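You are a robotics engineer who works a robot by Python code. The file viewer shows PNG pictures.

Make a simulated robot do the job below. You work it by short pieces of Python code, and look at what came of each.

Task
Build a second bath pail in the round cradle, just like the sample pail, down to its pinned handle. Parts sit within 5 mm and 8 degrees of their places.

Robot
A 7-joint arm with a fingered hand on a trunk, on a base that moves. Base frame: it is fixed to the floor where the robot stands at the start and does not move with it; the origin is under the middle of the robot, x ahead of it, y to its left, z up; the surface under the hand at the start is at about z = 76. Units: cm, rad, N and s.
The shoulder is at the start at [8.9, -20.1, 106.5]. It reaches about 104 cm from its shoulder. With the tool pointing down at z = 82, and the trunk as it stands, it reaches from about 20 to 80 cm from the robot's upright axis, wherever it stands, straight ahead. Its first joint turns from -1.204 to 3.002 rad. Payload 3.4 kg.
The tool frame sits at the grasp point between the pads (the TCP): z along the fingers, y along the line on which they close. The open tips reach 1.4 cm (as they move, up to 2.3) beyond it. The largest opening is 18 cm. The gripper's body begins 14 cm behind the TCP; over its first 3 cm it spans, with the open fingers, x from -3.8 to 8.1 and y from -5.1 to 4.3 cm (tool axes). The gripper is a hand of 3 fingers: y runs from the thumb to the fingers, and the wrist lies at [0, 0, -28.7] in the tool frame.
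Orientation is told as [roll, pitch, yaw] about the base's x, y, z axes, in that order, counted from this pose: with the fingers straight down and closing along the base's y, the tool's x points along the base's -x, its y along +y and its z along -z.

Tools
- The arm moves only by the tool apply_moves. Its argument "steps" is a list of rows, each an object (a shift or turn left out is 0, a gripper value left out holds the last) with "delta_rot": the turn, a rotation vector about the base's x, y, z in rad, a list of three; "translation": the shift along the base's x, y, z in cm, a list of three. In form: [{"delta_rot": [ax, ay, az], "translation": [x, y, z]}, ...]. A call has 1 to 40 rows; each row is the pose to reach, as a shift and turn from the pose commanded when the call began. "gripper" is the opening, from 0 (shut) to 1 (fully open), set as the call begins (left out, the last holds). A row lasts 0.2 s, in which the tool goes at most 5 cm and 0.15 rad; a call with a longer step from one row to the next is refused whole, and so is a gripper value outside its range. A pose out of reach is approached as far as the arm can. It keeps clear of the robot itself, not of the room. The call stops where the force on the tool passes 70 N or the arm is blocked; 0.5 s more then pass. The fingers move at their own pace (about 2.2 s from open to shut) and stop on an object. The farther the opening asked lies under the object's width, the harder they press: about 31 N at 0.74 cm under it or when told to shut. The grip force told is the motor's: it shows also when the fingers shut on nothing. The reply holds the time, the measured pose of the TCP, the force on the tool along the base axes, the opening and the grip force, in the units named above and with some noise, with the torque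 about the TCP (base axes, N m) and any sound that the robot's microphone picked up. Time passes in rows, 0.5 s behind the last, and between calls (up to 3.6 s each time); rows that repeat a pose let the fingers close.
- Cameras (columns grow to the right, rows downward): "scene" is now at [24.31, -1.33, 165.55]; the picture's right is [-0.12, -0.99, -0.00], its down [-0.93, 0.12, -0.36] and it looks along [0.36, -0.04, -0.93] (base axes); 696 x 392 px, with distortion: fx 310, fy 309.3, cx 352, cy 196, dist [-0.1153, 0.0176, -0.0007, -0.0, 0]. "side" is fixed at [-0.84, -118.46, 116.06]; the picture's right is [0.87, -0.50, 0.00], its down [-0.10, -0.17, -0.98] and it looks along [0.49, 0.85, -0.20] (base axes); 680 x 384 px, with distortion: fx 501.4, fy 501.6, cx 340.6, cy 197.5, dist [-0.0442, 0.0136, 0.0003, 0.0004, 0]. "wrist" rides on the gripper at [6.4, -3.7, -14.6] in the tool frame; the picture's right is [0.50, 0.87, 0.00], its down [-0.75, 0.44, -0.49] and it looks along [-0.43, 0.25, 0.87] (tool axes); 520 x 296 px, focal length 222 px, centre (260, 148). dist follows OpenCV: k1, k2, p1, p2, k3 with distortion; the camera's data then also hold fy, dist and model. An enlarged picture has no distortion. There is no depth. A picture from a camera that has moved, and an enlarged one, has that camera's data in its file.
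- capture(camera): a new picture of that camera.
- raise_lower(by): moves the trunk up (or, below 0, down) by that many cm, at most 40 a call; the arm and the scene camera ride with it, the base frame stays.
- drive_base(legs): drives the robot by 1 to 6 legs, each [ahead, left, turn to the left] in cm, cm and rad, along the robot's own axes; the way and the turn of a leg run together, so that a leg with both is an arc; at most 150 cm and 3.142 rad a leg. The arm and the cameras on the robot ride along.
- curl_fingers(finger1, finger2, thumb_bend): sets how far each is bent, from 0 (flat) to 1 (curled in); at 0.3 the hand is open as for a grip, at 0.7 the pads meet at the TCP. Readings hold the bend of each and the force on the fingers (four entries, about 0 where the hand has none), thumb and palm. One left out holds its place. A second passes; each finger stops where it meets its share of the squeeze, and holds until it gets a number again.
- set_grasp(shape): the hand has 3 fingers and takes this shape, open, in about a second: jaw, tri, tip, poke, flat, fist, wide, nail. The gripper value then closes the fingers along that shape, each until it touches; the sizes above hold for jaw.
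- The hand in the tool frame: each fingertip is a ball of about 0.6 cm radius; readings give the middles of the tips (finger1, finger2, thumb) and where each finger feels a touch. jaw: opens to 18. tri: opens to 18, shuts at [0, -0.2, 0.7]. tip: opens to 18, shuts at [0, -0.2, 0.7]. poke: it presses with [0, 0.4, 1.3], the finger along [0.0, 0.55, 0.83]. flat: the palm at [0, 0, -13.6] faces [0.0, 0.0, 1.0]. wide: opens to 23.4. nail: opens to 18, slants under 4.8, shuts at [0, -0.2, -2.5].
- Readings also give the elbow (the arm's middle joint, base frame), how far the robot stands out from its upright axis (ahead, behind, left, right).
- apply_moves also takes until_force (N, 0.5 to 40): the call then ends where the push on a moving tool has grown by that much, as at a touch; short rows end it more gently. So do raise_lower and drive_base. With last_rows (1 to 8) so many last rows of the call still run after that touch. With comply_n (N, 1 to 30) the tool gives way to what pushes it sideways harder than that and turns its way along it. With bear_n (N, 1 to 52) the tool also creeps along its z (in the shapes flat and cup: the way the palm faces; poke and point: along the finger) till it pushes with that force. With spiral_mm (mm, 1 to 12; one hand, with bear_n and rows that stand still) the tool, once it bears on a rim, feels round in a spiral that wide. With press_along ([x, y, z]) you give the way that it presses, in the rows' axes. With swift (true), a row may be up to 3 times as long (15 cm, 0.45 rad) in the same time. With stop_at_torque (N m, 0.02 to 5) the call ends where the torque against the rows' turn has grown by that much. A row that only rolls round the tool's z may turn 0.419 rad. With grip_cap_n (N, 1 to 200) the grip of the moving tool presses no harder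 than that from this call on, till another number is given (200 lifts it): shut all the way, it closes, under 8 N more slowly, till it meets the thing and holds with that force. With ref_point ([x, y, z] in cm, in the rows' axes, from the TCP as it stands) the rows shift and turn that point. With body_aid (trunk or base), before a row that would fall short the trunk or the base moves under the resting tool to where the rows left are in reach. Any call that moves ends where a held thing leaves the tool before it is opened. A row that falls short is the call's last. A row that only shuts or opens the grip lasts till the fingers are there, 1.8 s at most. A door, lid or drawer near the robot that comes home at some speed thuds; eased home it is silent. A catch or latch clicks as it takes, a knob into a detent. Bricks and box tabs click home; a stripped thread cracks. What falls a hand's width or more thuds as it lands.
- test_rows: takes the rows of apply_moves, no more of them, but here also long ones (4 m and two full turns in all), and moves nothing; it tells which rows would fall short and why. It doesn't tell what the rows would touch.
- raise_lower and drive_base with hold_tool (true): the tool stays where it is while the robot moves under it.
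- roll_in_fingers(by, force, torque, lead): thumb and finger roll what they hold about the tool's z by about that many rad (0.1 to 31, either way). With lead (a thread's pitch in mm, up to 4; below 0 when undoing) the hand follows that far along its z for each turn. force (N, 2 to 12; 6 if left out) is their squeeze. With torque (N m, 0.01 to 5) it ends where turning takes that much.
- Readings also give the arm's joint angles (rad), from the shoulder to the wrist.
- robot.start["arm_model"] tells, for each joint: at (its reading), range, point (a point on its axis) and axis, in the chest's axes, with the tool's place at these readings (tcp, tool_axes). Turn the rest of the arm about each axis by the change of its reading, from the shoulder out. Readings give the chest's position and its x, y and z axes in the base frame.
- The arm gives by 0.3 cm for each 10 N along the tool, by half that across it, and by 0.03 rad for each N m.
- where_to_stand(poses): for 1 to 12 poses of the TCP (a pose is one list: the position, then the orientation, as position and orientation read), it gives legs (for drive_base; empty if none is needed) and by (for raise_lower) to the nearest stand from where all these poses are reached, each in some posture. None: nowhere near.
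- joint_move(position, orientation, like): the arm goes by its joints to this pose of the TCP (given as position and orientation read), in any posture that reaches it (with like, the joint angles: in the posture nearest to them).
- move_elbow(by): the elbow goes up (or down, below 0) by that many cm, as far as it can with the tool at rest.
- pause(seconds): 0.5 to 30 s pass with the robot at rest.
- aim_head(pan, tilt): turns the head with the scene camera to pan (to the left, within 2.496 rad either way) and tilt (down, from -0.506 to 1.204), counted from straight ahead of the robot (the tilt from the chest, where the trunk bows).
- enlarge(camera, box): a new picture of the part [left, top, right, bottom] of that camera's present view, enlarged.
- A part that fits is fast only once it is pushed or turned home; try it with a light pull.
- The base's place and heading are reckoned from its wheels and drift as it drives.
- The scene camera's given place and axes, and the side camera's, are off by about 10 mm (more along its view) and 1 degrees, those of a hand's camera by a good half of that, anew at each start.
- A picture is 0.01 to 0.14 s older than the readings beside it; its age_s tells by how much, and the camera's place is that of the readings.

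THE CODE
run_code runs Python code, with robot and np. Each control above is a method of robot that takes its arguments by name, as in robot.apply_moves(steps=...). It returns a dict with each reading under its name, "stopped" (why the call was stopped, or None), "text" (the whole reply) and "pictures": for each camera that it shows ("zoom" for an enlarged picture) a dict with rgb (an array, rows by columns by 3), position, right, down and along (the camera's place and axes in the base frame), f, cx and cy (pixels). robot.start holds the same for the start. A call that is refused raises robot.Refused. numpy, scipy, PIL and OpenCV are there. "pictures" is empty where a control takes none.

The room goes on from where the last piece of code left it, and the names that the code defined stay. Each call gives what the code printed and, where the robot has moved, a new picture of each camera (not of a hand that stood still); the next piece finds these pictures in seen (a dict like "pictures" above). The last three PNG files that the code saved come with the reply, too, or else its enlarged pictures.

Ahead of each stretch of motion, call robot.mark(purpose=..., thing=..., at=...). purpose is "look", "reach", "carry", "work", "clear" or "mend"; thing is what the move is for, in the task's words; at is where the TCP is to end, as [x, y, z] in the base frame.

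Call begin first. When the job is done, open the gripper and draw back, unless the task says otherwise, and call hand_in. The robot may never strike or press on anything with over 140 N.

Request:
begin()

```text
The code runs in /workdir/runs/start0.
clock: 0.0
position: [49.98, -7.88, 112.37]
orientation: [0.002, 0.0, -0.001]
wrist_force: [-0.6, 0.1, -0.8]
moment: [0.02, -0.02, -0.02]
grip_width: 18.0
finger_force: 0.1
shape: jaw
bend: [0.3, 0.3, 0.3]
finger forces: [0.0, 0.0, 0.0, 0.0, 0.0, 0.0]
fingertips: [[8.28, 4.83, 0.68], [-8.28, 4.89, 0.78], [0.05, -9.58, 0.78]]
joint angles: [2.349, 0.539, -1.422, 1.491, -1.103, 2.011, 2.663]
elbow: [38.27, -37.04, 124.93]
trunk travel left (down, up): [-17.5, 36.7]
robot x, y, heading: [0.38, 0.08, -0.001]
stands out: [61.2, 25.5, 23.6, 45.3]
chest position: [7.28, -0.4, 106.78]
chest axes: [[0.9721, 0.0008, -0.2344], [0.0, 1.0, 0.0034], [0.2344, -0.0033, 0.9721]]
head pan, tilt: [-0.124, 1.196]
at 0 s; pictures: scene, wrist, side
```

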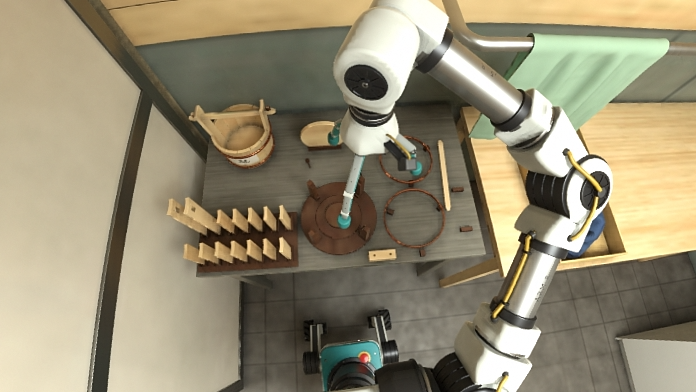

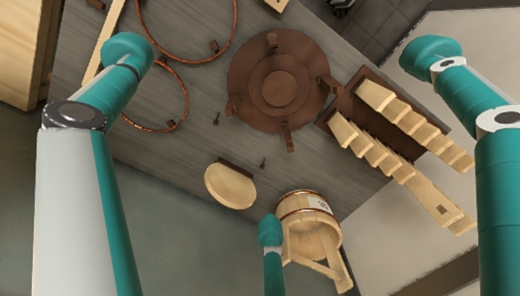

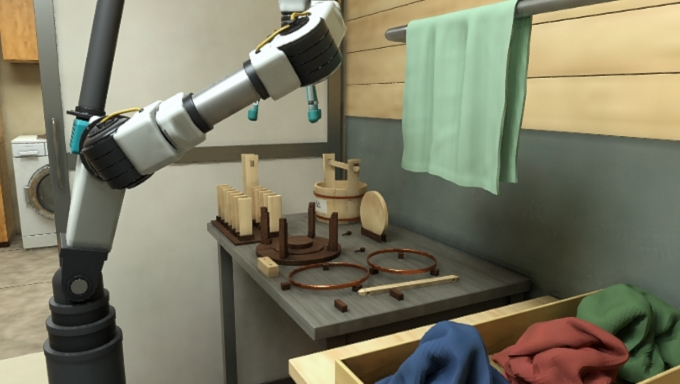

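```python
print(robot.start.keys())
for k,v in robot.start.items():
    if k not in ('pictures','text'): print(k, v)
for k,p in robot.start['pictures'].items():
    print(k, {a:(b if a!='rgb' else b.shape) for a,b in p.items()})
r=robot.enlarge(camera='scene', box=[170,85,310,185])
print({a:(b if a!='rgb' else b.shape) for a,b in r['pictures']['zoom'].items()})
r=robot.enlarge(camera='scene', box=[160,180,320,290])
r=robot.enlarge(camera='scene', box=[280,105,490,275])
```

```text
dict_keys(['stopped', 'text', 'clock', 'position', 'orientation', 'wrist_force', 'moment', 'grip_width', 'finger_force', 'shape', 'bend', 'finger forces', 'fingertips', 'joint angles', 'elbow', 'trunk travel left (down, up)', 'robot x, y, heading', 'stands out', 'chest position', 'chest axes', 'head pan, tilt', 'pictures', 'arm_model'])
stopped None
clock 0.0
position [49.98, -7.88, 112.37]
orientation [0.002, 0.0, -0.001]
wrist_force [-0.6, 0.1, -0.8]
moment [0.02, -0.02, -0.02]
grip_width 18.0
finger_force 0.1
shape jaw
bend [0.3, 0.3, 0.3]
finger forces [0.0, 0.0, 0.0, 0.0, 0.0, 0.0]
fingertips [[8.28, 4.83, 0.68], [-8.28, 4.89, 0.78], [0.05, -9.58, 0.78]]
joint angles [2.349, 0.539, -1.422, 1.491, -1.103, 2.011, 2.663]
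elbow [38.27, -37.04, 124.93]
trunk travel left (down, up) [-17.5, 36.7]
robot x, y, heading [0.38, 0.08, -0.001]
stands out [61.2, 25.5, 23.6, 45.3]
chest position [7.28, -0.4, 106.78]
chest axes [[0.9721, 0.0008, -0.2344], [0.0, 1.0, 0.0034], [0.2344, -0.0033, 0.9721]]
head pan, tilt [-0.124, 1.196]
arm_model {'at': [2.34904, 0.53948, -1.42262, 1.48964, -1.10235, 2.0101, 2.66285], 'range': [[-1.15192, 2.96706], [-0.40143, 2.56563], [-2.56563, 2.56563], [0.03491, 2.51327], [-2.86234, 2.86234], [-2.00713, 2.00713], [-3.00197, 3.00197]], 'point': [[1.51, -12.24, 0.02], [1.5, -19.73, 0.05], [8.52, -25.64, 7.05], [25.72, -36.71, 24.87], [31.07, -29.41, 32.46], [32.73, -6.9, 43.31], [34.04, -6.93, 37.96]], 'axis': [[-0.0008, -1.0, 0.0033], [0.7051, -0.0029, -0.7091], [0.608, -0.5122, 0.6067], [-0.7512, -0.1238, 0.6483], [0.3053, 0.8056, 0.5077], [-0.8613, 0.461, -0.2136], [0.2378, -0.0059, -0.9713]], 'slides': [False, False, False, False, False, False, False], 'tcp': [39.56, -7.06, 15.41], 'tool_axes': [[-0.9713, 0.0005, -0.2378], [0.0018, 1.0, -0.0056], [0.2378, -0.0059, -0.9713]]}
scene {'position': array([ 24.31,  -1.33, 165.55]), 'right': array([-0.1237, -0.9923, -0.0029]), 'down': array([-0.925 ,  0.1164, -0.3618]), 'along': array([ 0.3593, -0.0421, -0.9323]), 'f': 310.0, 'cx': 352.0, 'cy': 196.0, 'fy': 309.3, 'dist': array([-0.1153,  0.0176, -0.0007, -0.    ,  0.    ]), 'model': 'radial', 'age_s': 0.035, 'rgb': (392, 696, 3)}
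wrist {'position': array([ 43.3 , -11.48, 126.78]), 'right': array([-0.4991,  0.8666,  0.002 ]), 'down': array([0.7544, 0.4335, 0.4929]), 'along': array([ 0.4264,  0.2475, -0.87  ]), 'f': 222.4, 'cx': 260.0, 'cy': 148.0, 'age_s': 0.031, 'rgb': (296, 520, 3)}
side {'position': array([  -0.84, -118.46,  116.06]), 'right': array([ 0.8681, -0.4964,  0.    ]), 'down': array([-0.0971, -0.1698, -0.9807]), 'along': array([ 0.4868,  0.8514, -0.1955]), 'f': 501.4, 'cx': 340.6, 'cy': 197.5, 'fy': 501.6, 'dist': array([-0.0442,  0.0136,  0.0003,  0.0004,  0.    ]), 'model': 'radial', 'age_s': 0.035, 'rgb': (384, 680, 3)}
{'position': array([ 24.31,  -1.33, 165.55]), 'right': array([-0.1237, -0.9923, -0.0029]), 'down': array([-0.925 ,  0.1164, -0.3618]), 'along': array([ 0.3593, -0.0421, -0.9323]), 'f': 1132.4, 'cx': 776.7, 'cy': 429.7, 'age_s': 0.035, 'rgb': (390, 696, 3)}
at 0 s; pictures: 002_zoom.png, 003_zoom.png, 004_zoom.png
```

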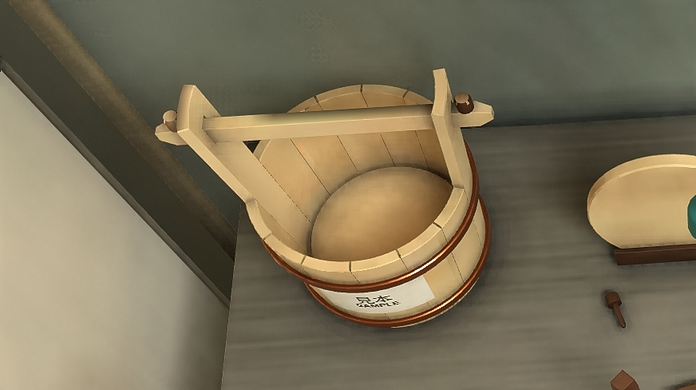

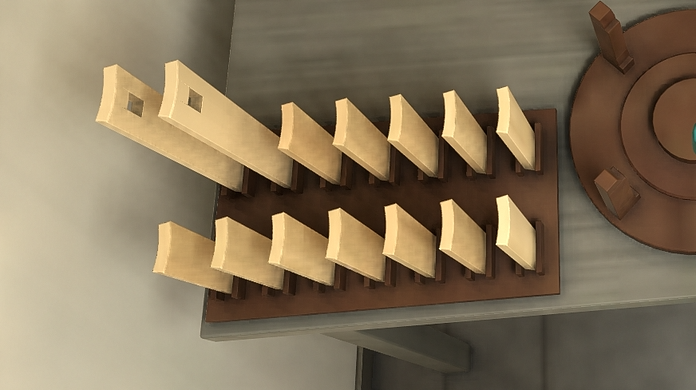

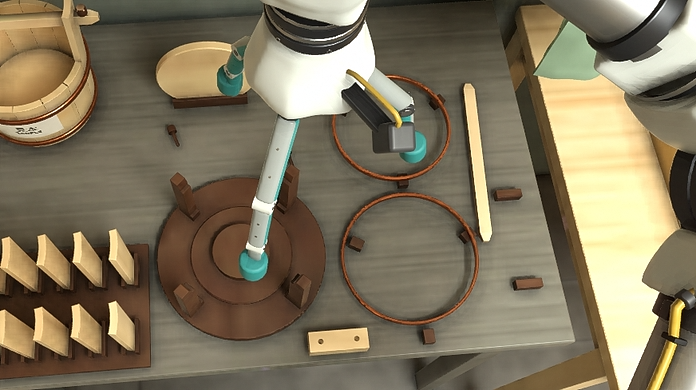

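```python
r=robot.enlarge(camera='side', box=[200,140,400,260])
r=robot.enlarge(camera='side', box=[240,190,370,290])
r=robot.enlarge(camera='side', box=[270,230,470,330])
```

```text
at 0 s; pictures: 005_zoom.png, 006_zoom.png, 007_zoom.png
```

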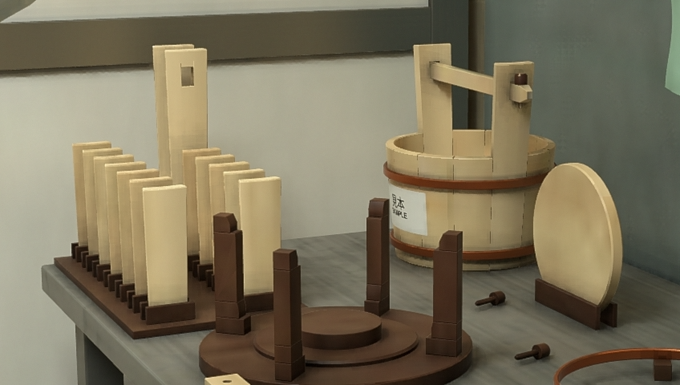

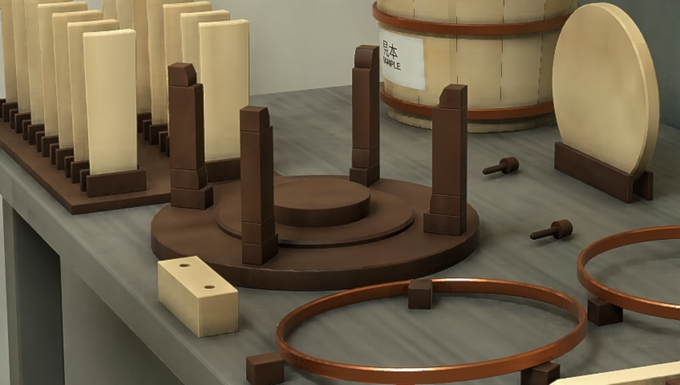

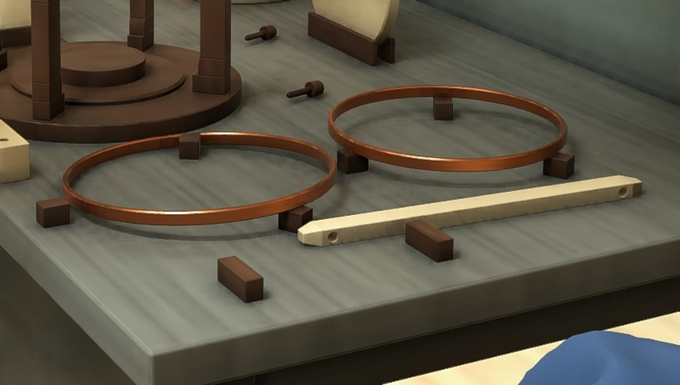

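```python
import os, json
print(os.listdir('.'))
Z={}
def zoom(cam, box, name=None):
    r=robot.enlarge(camera=cam, box=box)
    p=r['pictures']['zoom']
    if name: Z[name]=p
    print(name,cam,box,{a:(b if a!='rgb' else b.shape) for a,b in p.items() if a in('f','cx','cy','rgb')})
    return p
zoom('side',[248,195,348,270],'s_cradle')
zoom('side',[295,145,405,235],'s_pail')
zoom('scene',[290,172,390,262],'c_cradle')
```

```text
['now.json', '.link', '.new', '.mark', '.shown', 'printed.txt', 'pics']
s_cradle side [248, 195, 348, 270] {'f': 2566.3, 'cx': 558.5, 'cy': 12.9, 'rgb': (385, 680, 3)}
s_pail side [295, 145, 405, 235] {'f': 2145.0, 'cx': 299.6, 'cy': 224.5, 'rgb': (385, 680, 3)}
c_cradle scene [290, 172, 390, 262] {'f': 1326.6, 'cx': 400.0, 'cy': 103.3, 'rgb': (390, 696, 3)}
at 0 s; pictures: 008_zoom.png, 009_zoom.png, 010_zoom.png
```

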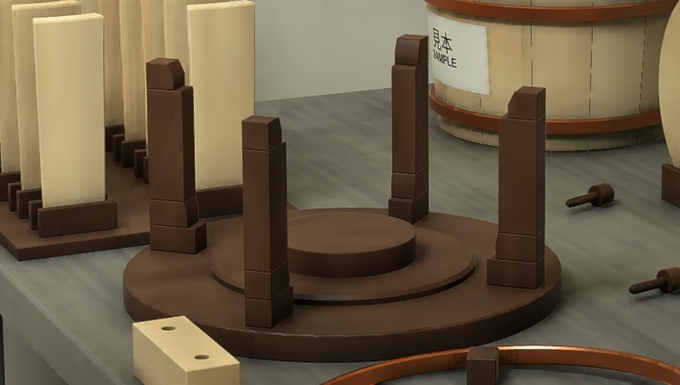

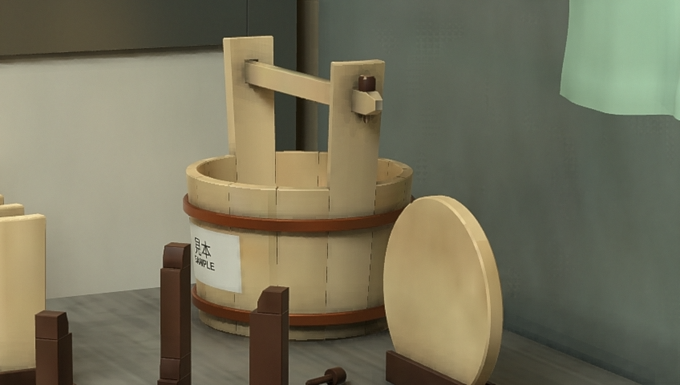

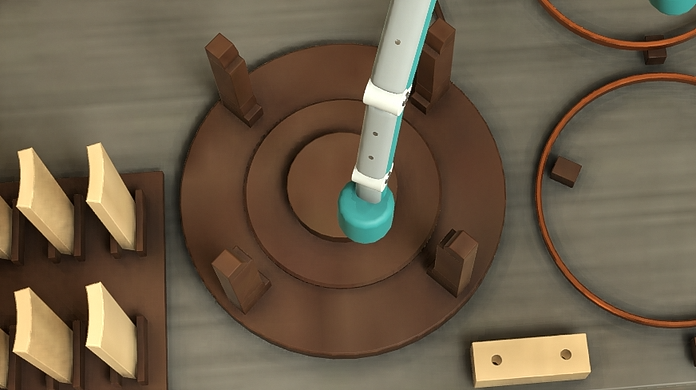

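```python
import cv2
from PIL import Image, ImageDraw
print(open('now.json').read()[:1500]); print(os.listdir('pics'))
def camR(p): return np.array([p['right'],p['down'],p['along']],float)
def proj(p,X):
    X=np.atleast_2d(np.array(X,float)); R=camR(p)
    c=(X-np.array(p['position']))@R.T
    x=c[:,0]/c[:,2]; y=c[:,1]/c[:,2]
    if 'dist' in p and p['dist'] is not None:
        k1,k2,p1,p2,k3=p['dist']; r2=x*x+y*y; d=1+k1*r2+k2*r2*r2+k3*r2**3
        x,y=x*d+2*p1*x*y+p2*(r2+2*x*x), y*d+p1*(r2+2*y*y)+2*p2*x*y
    return np.stack([p['f']*x+p['cx'],p.get('fy',p['f'])*y+p['cy']],1)
def ray(p,uv):
    x=(uv[0]-p['cx'])/p['f']; y=(uv[1]-p['cy'])/p.get('fy',p['f'])
    if 'dist' in p and p['dist'] is not None:
        k1,k2,p1,p2,k3=p['dist']; x0,y0=x,y
        for i in range(30):
            r2=x*x+y*y; d=1+k1*r2+k2*r2*r2+k3*r2**3
            x=(x0-(2*p1*x*y+p2*(r2+2*x*x)))/d; y=(y0-(p1*(r2+2*y*y)+2*p2*x*y))/d
    d=np.array([x,y,1.])@camR(p); return np.array(p['position'],float), d/np.linalg.norm(d)
def onz(p,uv,z):
    o,d=ray(p,uv); return o+d*(z-o[2])/d[2]
def tri(obs):
    A=np.zeros((3,3)); b=np.zeros(3); rs=[]
    for p,uv in obs:
        o,d=ray(p,uv); M=np.eye(3)-np.outer(d,d); A+=M; b+=M@o; rs.append((o,M))
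    X=np.linalg.solve(A,b)
    return X,[float(np.linalg.norm(M@(X-o))) for o,M in rs]
np.set_printoptions(precision=2,suppress=True,linewidth=150)
zoom('wrist',[190,10,360,170],'w_cradle')
zoom('wrist',[310,60,490,240],'w_rack')
zoom('wrist',[190,150,370,296],'w_pail')
```

```text
{"scene": "pics/001_scene", "wrist": "pics/001_wrist", "side": "pics/001_side"}
['001_scene.png', '007_zoom.json', '004_zoom.png', '008_zoom.png', '000_scene.png', '003_zoom.json', '005_zoom.png', '002_zoom.json', '000_wrist.json', '000_scene.json', '001_wrist.json', '007_zoom.png', '001_side.png', '001_side.json', '010_zoom.json', '001_wrist.png', '008_zoom.json', '009_zoom.png', '000_wrist.png', '006_zoom.json', '006_zoom.png', '004_zoom.json', '000_side.json', '010_zoom.png', '003_zoom.png', '009_zoom.json', '002_zoom.png', '005_zoom.json', '001_scene.json', '000_side.png']
w_cradle wrist [190, 10, 360, 170] {'f': 411.4, 'cx': 232.2, 'cy': 255.3, 'rgb': (296, 520, 3)}
w_rack wrist [310, 60, 490, 240] {'f': 365.7, 'cx': 92.4, 'cy': 144.7, 'rgb': (296, 520, 3)}
w_pail wrist [190, 150, 370, 296] {'f': 450.8, 'cx': 219.5, 'cy': -4.1, 'rgb': (296, 520, 3)}
at 0 s; pictures: 011_zoom.png, 012_zoom.png, 013_zoom.png
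```

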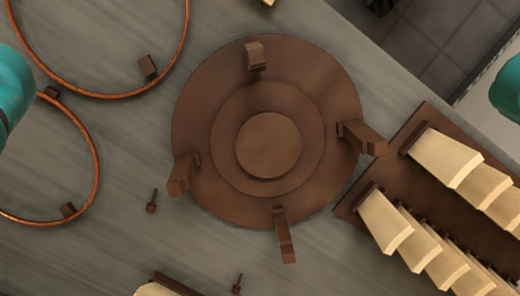

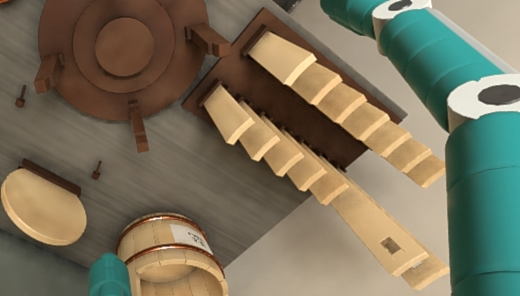

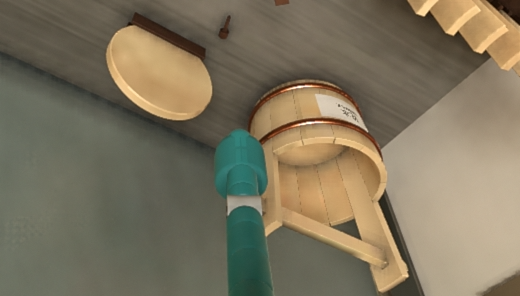

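```python
import time
def mosaic(cam, box, S=6.0, base=None):
    # undistorted pinhole mosaic covering the box (native pixels)
    W,H={'scene':(696,392),'side':(680,384),'wrist':(520,296)}[cam]
    tw,th=W/S,H/S
    nx=max(1,int(np.ceil((box[2]-box[0]-tw)/(tw*0.85)))+1); ny=max(1,int(np.ceil((box[3]-box[1]-th)/(th*0.85)))+1)
    tiles=[]
    for y in (np.linspace(box[1],box[3]-th,ny) if ny>1 else [(box[1]+box[3]-th)/2]):
        for x in (np.linspace(box[0],box[2]-tw,nx) if nx>1 else [(box[0]+box[2]-tw)/2]):
            x=min(max(x,0),W-tw); y=min(max(y,0),H-th)
            tiles.append(robot.enlarge(camera=cam,box=[float(x),float(y),float(x+tw),float(y+th)])['pictures']['zoom'])
    f={'scene':310,'side':501.4,'wrist':222.4}[cam]*S
    ex=np.array([[(-t['cx'])/t['f'],(-t['cy'])/t['f'],(t['rgb'].shape[1]-t['cx'])/t['f'],(t['rgb'].shape[0]-t['cy'])/t['f']] for t in tiles])
    x0,y0=ex[:,0].min(),ex[:,1].min(); x1,y1=ex[:,2].max(),ex[:,3].max()
    w,h=int((x1-x0)*f),int((y1-y0)*f); cx,cy=-x0*f,-y0*f
    acc=np.zeros((h,w,3),np.float32); ws=np.zeros((h,w),np.float32)
    for t in tiles:
        s=f/t['f']
        # pixel centres at +0.5
        M=np.array([[s,0,cx-0.5+s*(0.5-t['cx'])],[0,s,cy-0.5+s*(0.5-t['cy'])]])
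        hh,ww=t['rgb'].shape[:2]
        wy=np.minimum(np.arange(hh)+1,hh-np.arange(hh)); wx=np.minimum(np.arange(ww)+1,ww-np.arange(ww))
        wt=np.minimum(np.minimum.outer(wy,wx),30).astype(np.float32)
        wi=cv2.warpAffine(wt,M,(w,h)); im=cv2.warpAffine(t['rgb'].astype(np.float32),M,(w,h),flags=cv2.INTER_CUBIC,borderMode=cv2.BORDER_REPLICATE)
        acc+=im*wi[...,None]; ws+=wi
    out=dict({k:np.array(tiles[0][k]) for k in('position','right','down','along')},f=f,cx=cx,cy=cy,cam=cam)
    out['rgb']=np.clip(acc/np.maximum(ws,1e-6)[...,None],0,255).astype(np.uint8)
    return out
def show(p,box=None,name='a.png',scale=None,grid=50,gamma=1.0,pts=None,lines=None,maxw=1400):
    im=p['rgb']; 
    if box is None: box=[0,0,im.shape[1],im.shape[0]]
    box=[int(max(0,box[0])),int(max(0,box[1])),int(min(im.shape[1],box[2])),int(min(im.shape[0],box[3]))]
    c=im[box[1]:box[3],box[0]:box[2]]
    if gamma!=1: c=(255*(c/255.)**gamma).astype(np.uint8)
    if scale is None: scale=min(maxw/c.shape[1],1000/c.shape[0])
    c=cv2.resize(c,None,fx=scale,fy=scale,interpolation=cv2.INTER_CUBIC if scale>1 else cv2.INTER_AREA)
    I=Image.fromarray(c); d=ImageDraw.Draw(I)
    T=lambda u,v:((u-box[0])*scale,(v-box[1])*scale)
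    if grid:
        for u in range((box[0]//grid+1)*grid,box[2],grid):
            x=T(u,0)[0]; d.line([x,0,x,8],fill=(255,255,0)); d.text((x+2,8),str(u),fill=(255,255,0))
            for v in range((box[1]//grid+1)*grid,box[3],grid):
                y=T(0,v)[1]; d.line([x-2,y,x+2,y],fill=(0,255,255)); d.line([x,y-2,x,y+2],fill=(0,255,255))
        for v in range((box[1]//grid+1)*grid,box[3],grid):
            y=T(0,v)[1]; d.line([0,y,8,y],fill=(255,255,0)); d.text((10,y-5),str(v),fill=(255,255,0))
    if lines is not None:
        for L in lines:
            col=(0,255,0)
            if isinstance(L,tuple): L,col=L
            uv=proj(p,L); d.line([T(*q) for q in uv],fill=col,width=1)
    if pts is not None:
        for q in proj(p,pts):
            x,y=T(*q); d.ellipse([x-2,y-2,x+2,y+2],outline=(255,0,0))
    I.save(name); print(name,'box',box,'scale %.3f'%scale)
t=time.time()
SC0=mosaic('scene',[160,90,500,285]); SD0=mosaic('side',[195,140,540,345]); WR0=mosaic('wrist',[70,0,490,296])
print(time.time()-t, SC0['rgb'].shape, SD0['rgb'].shape, WR0['rgb'].shape)
show(SC0,name='a.png',grid=100,gamma=0.8); show(SD0,name='b.png',grid=100,gamma=0.8); show(WR0,name='c.png',grid=100,gamma=0.8)
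```

```text
104.29978346824646 (1245, 2159, 3) (1241, 2089, 3) (1776, 2520, 3)
a.png box [0, 0, 2159, 1245] scale 0.648
b.png box [0, 0, 2089, 1241] scale 0.670
c.png box [0, 0, 2520, 1776] scale 0.556
at 0 s; pictures: a.png, b.png, c.png
```

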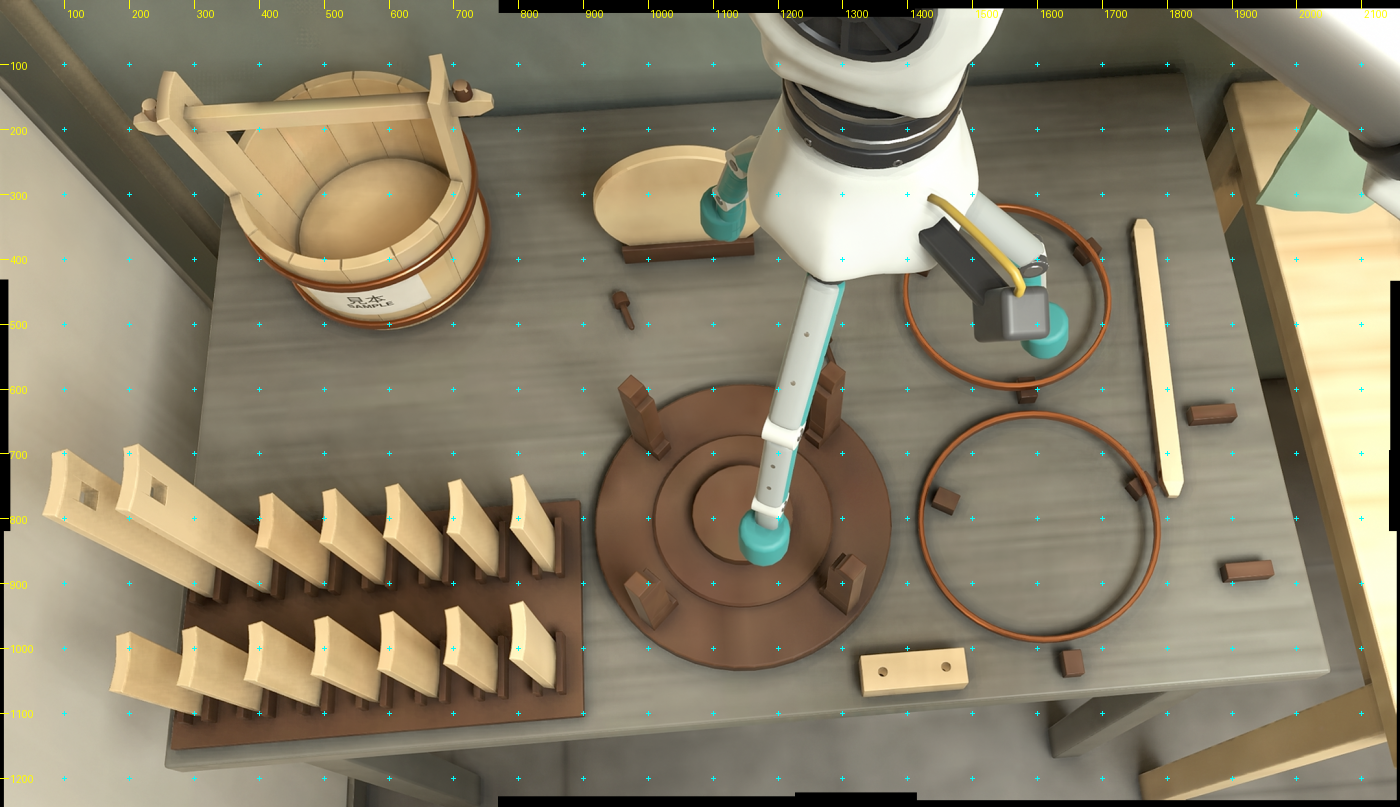

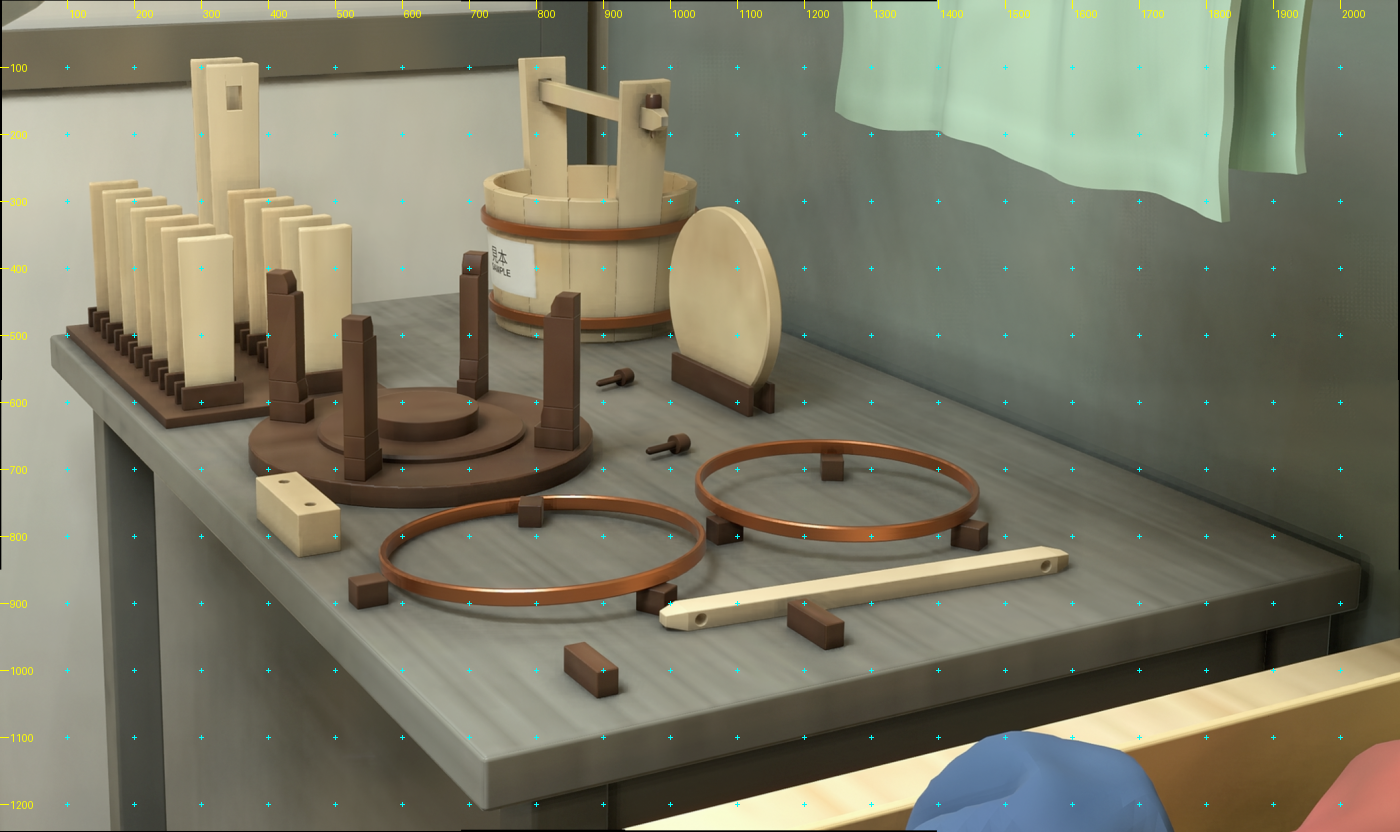

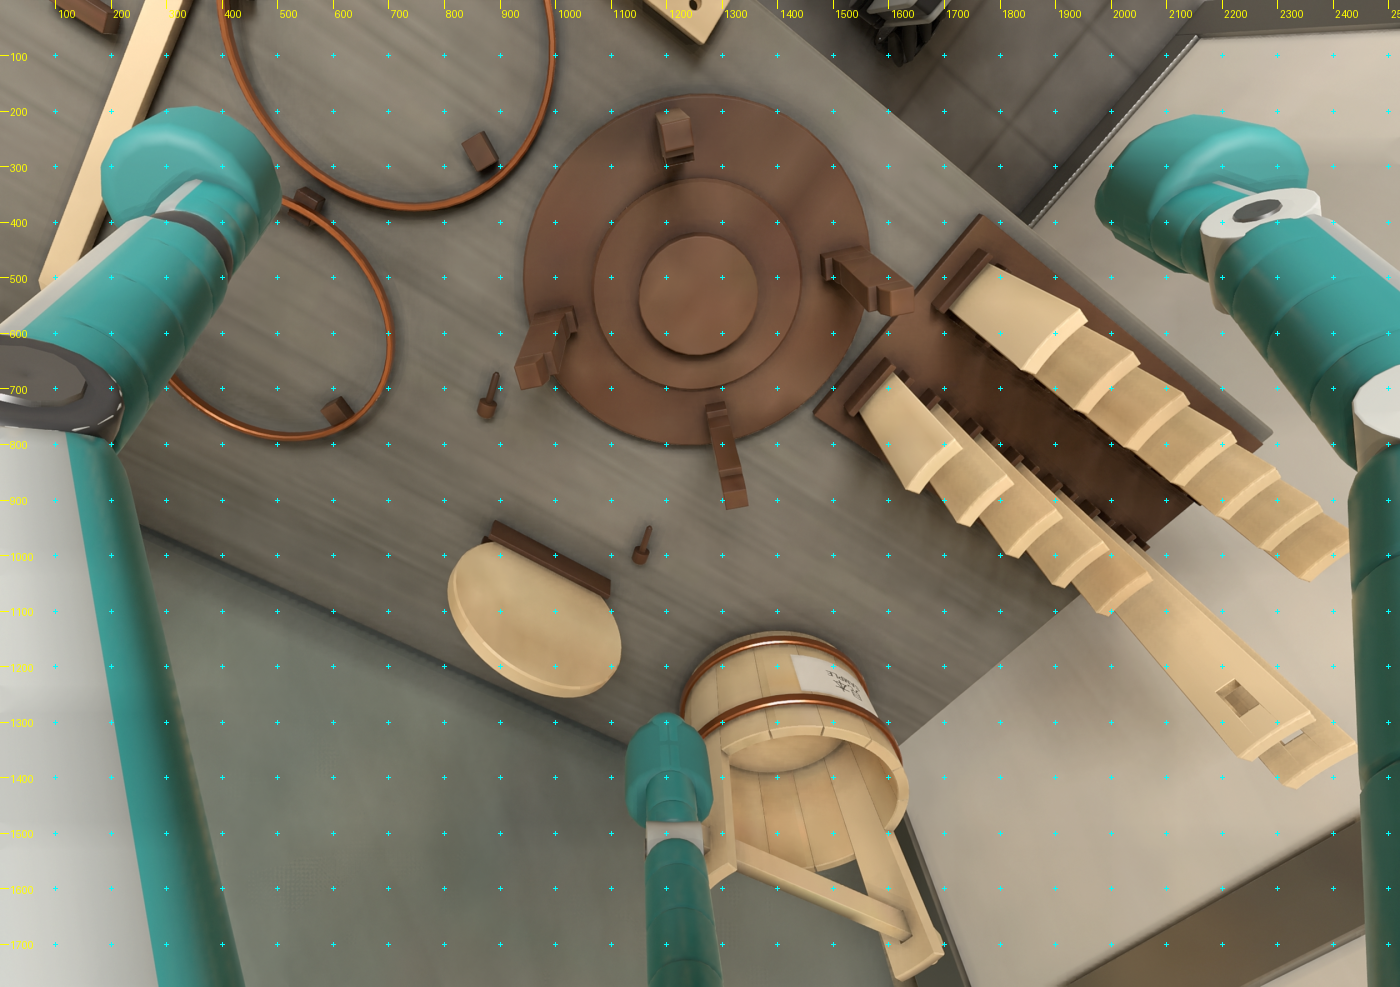

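```python
import pickle
pickle.dump((SC0,SD0,WR0),open('m0.pkl','wb'))
show(SC0,[880,420,1520,1100],'a.png',grid=50,gamma=0.7); show(SD0,[350,350,1100,860],'b.png',grid=50,gamma=0.7); show(WR0,[820,0,1720,1050],'c.png',grid=50,gamma=0.7)
```

```text
a.png box [880, 420, 1520, 1100] scale 1.471
b.png box [350, 350, 1100, 860] scale 1.867
c.png box [820, 0, 1720, 1050] scale 0.952
at 0 s; pictures: a.png, b.png, c.png
```

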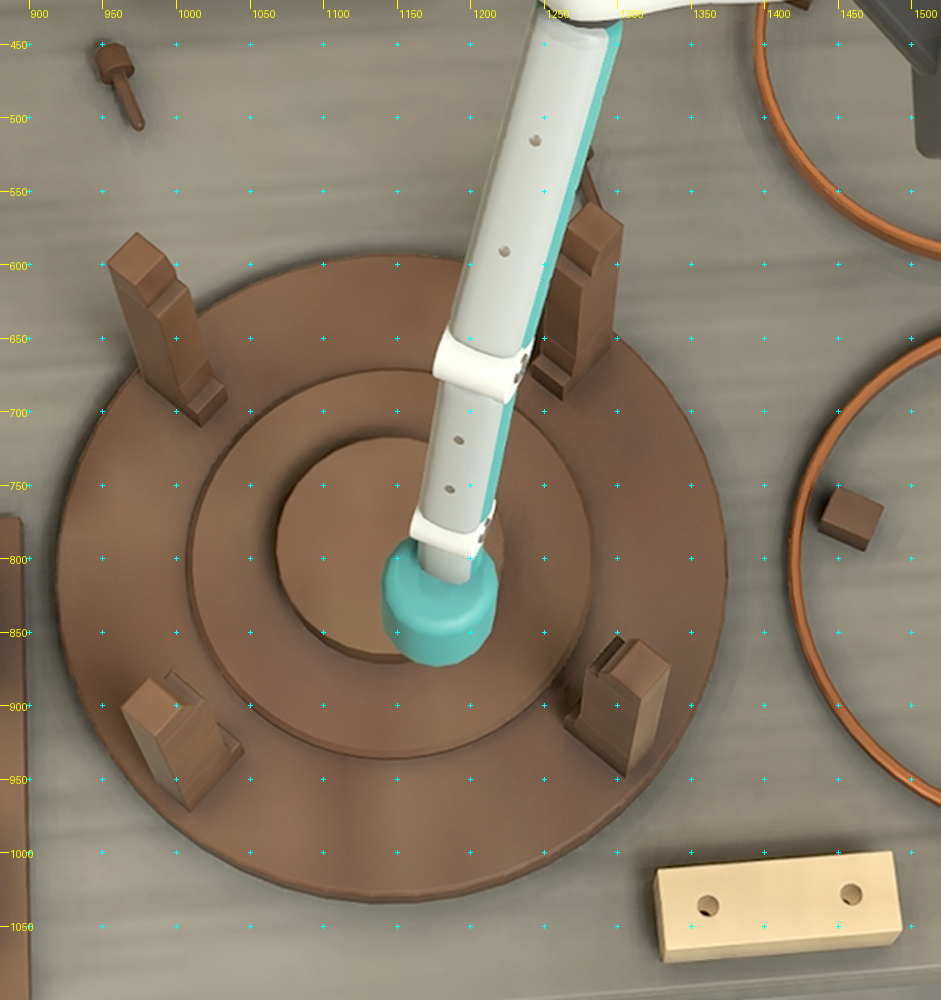

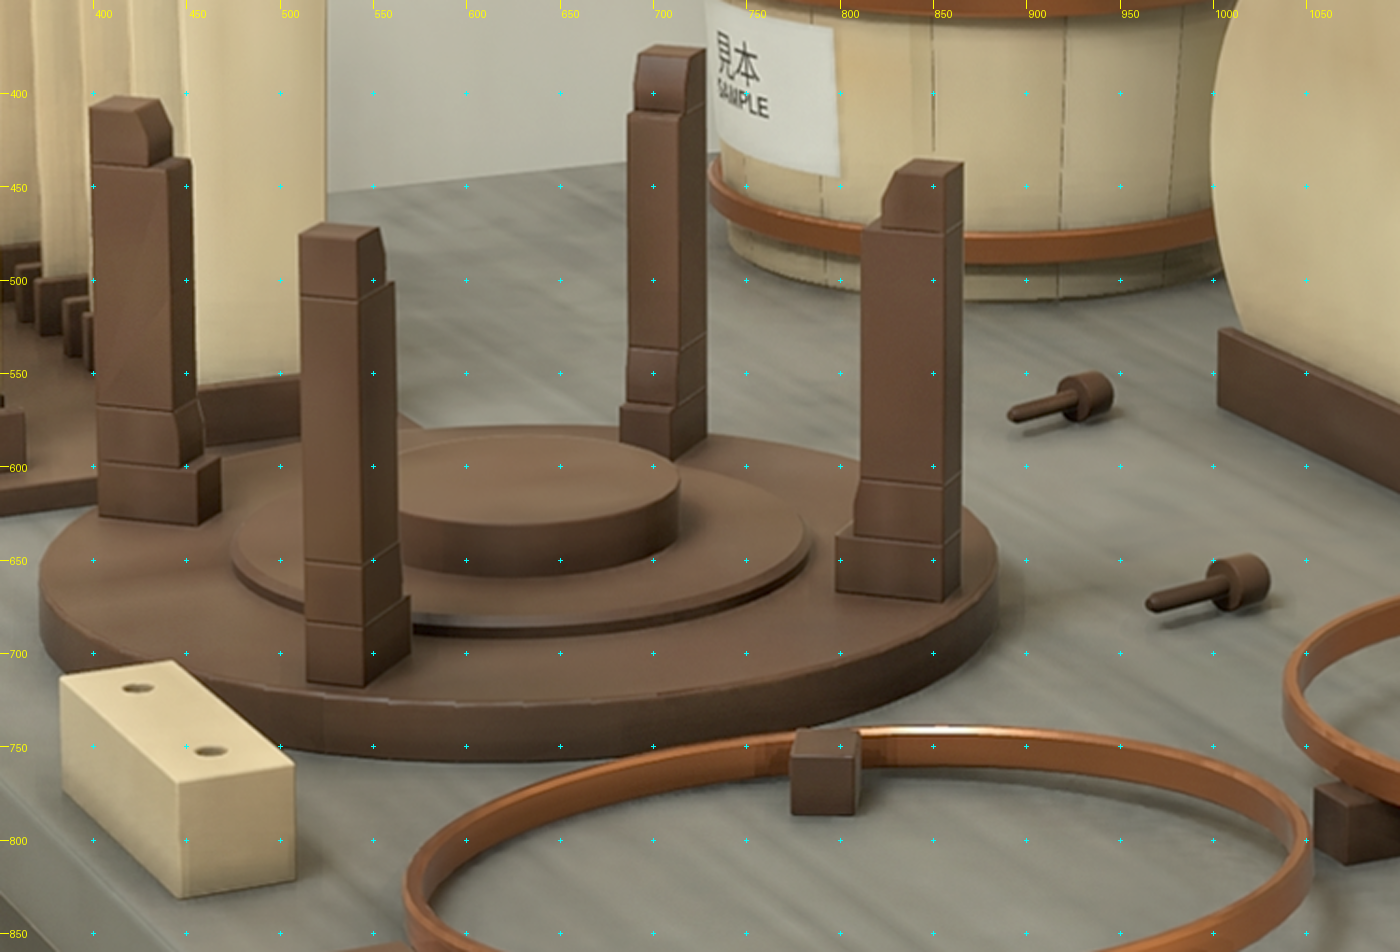

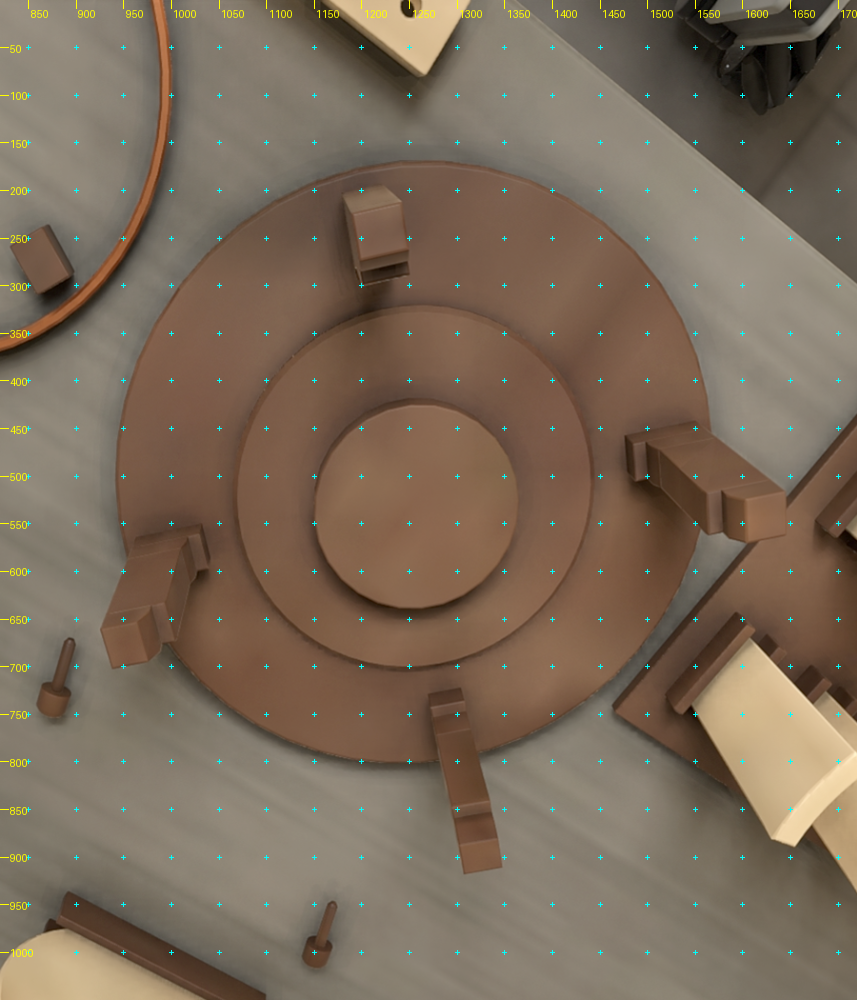

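```python
show(SC0,[50,660,930,1210],'a.png',grid=50,gamma=0.9); show(SD0,[60,60,620,660],'b.png',grid=50,gamma=0.9); show(WR0,[1440,360,2480,1450],'c.png',grid=50,gamma=0.9)
```

```text
a.png box [50, 660, 930, 1210] scale 1.591
b.png box [60, 60, 620, 660] scale 1.667
c.png box [1440, 360, 2480, 1450] scale 0.917
at 0 s; pictures: a.png, b.png, c.png
```

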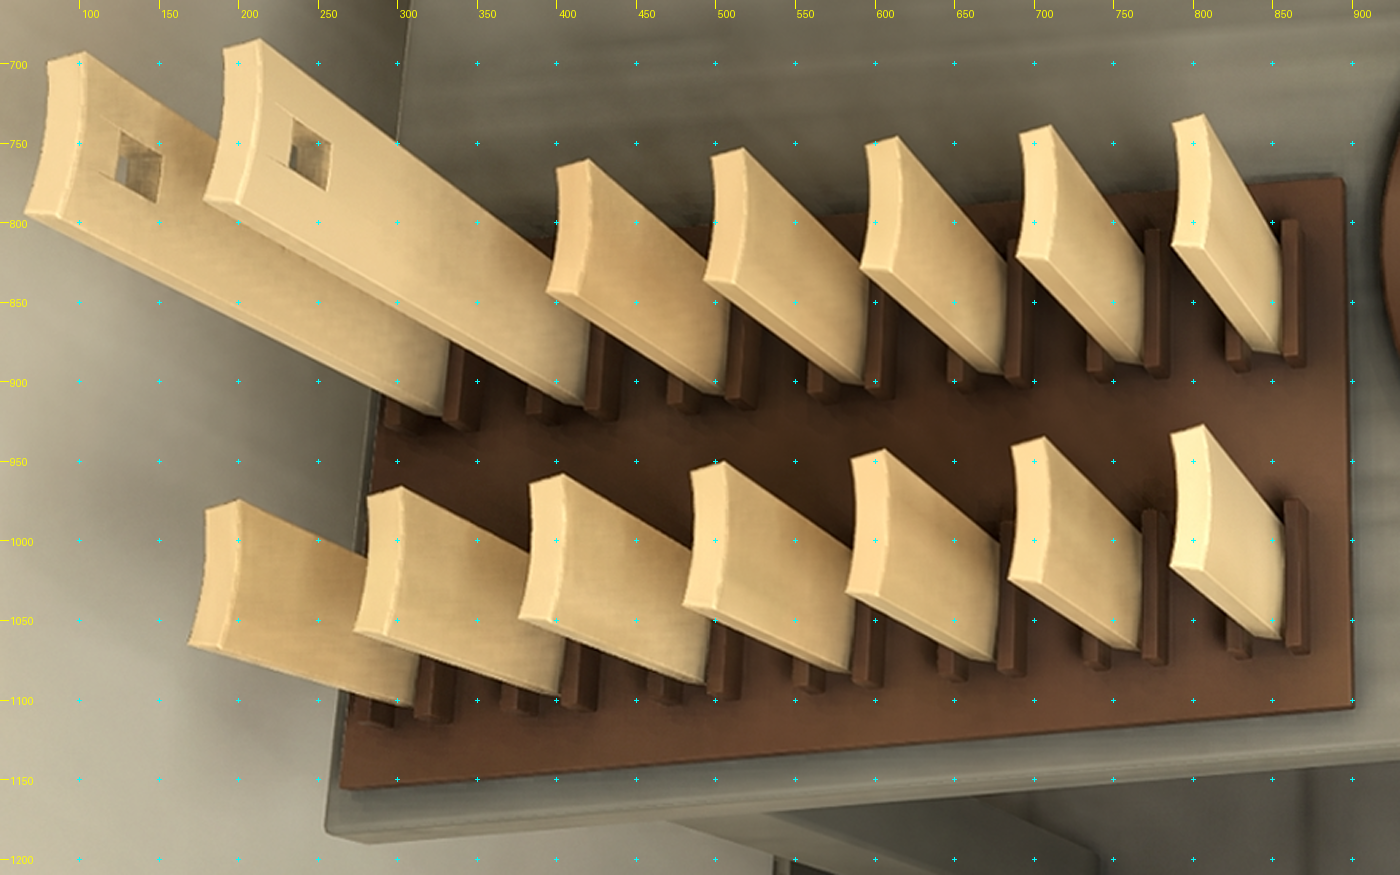

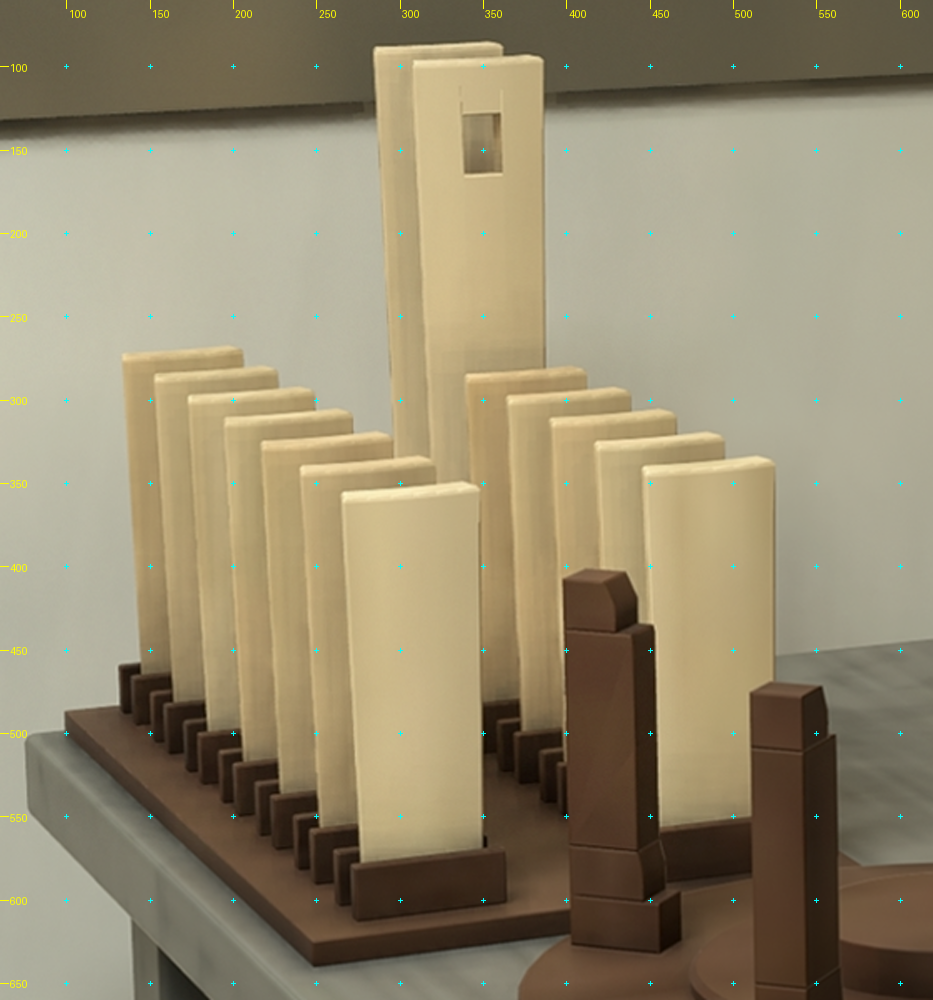

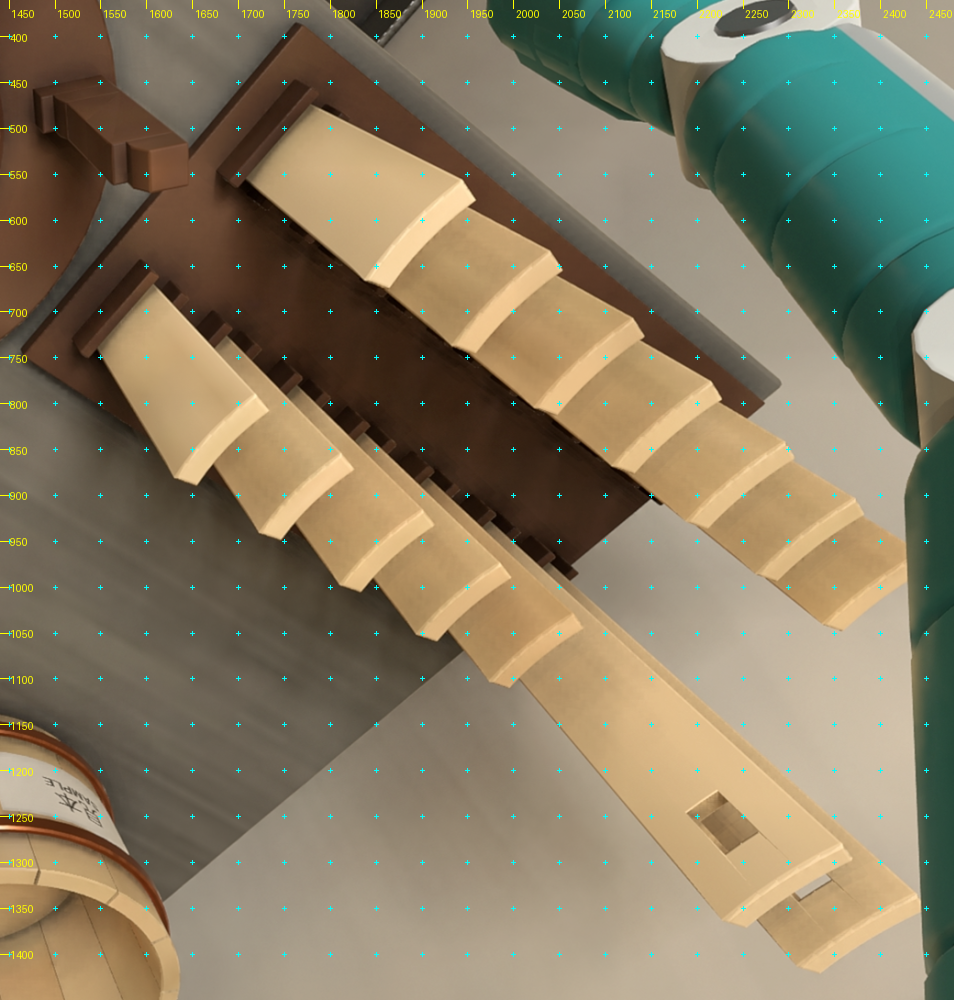

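```python
show(SC0,[180,60,800,540],'a.png',grid=50,gamma=0.9); show(SD0,[690,60,1200,640],'b.png',grid=50,gamma=0.9); show(WR0,[1100,1100,1750,1776],'c.png',grid=50,gamma=0.9)
```

```text
a.png box [180, 60, 800, 540] scale 2.083
b.png box [690, 60, 1200, 640] scale 1.724
c.png box [1100, 1100, 1750, 1776] scale 1.479
at 0 s; pictures: a.png, b.png, c.png
```

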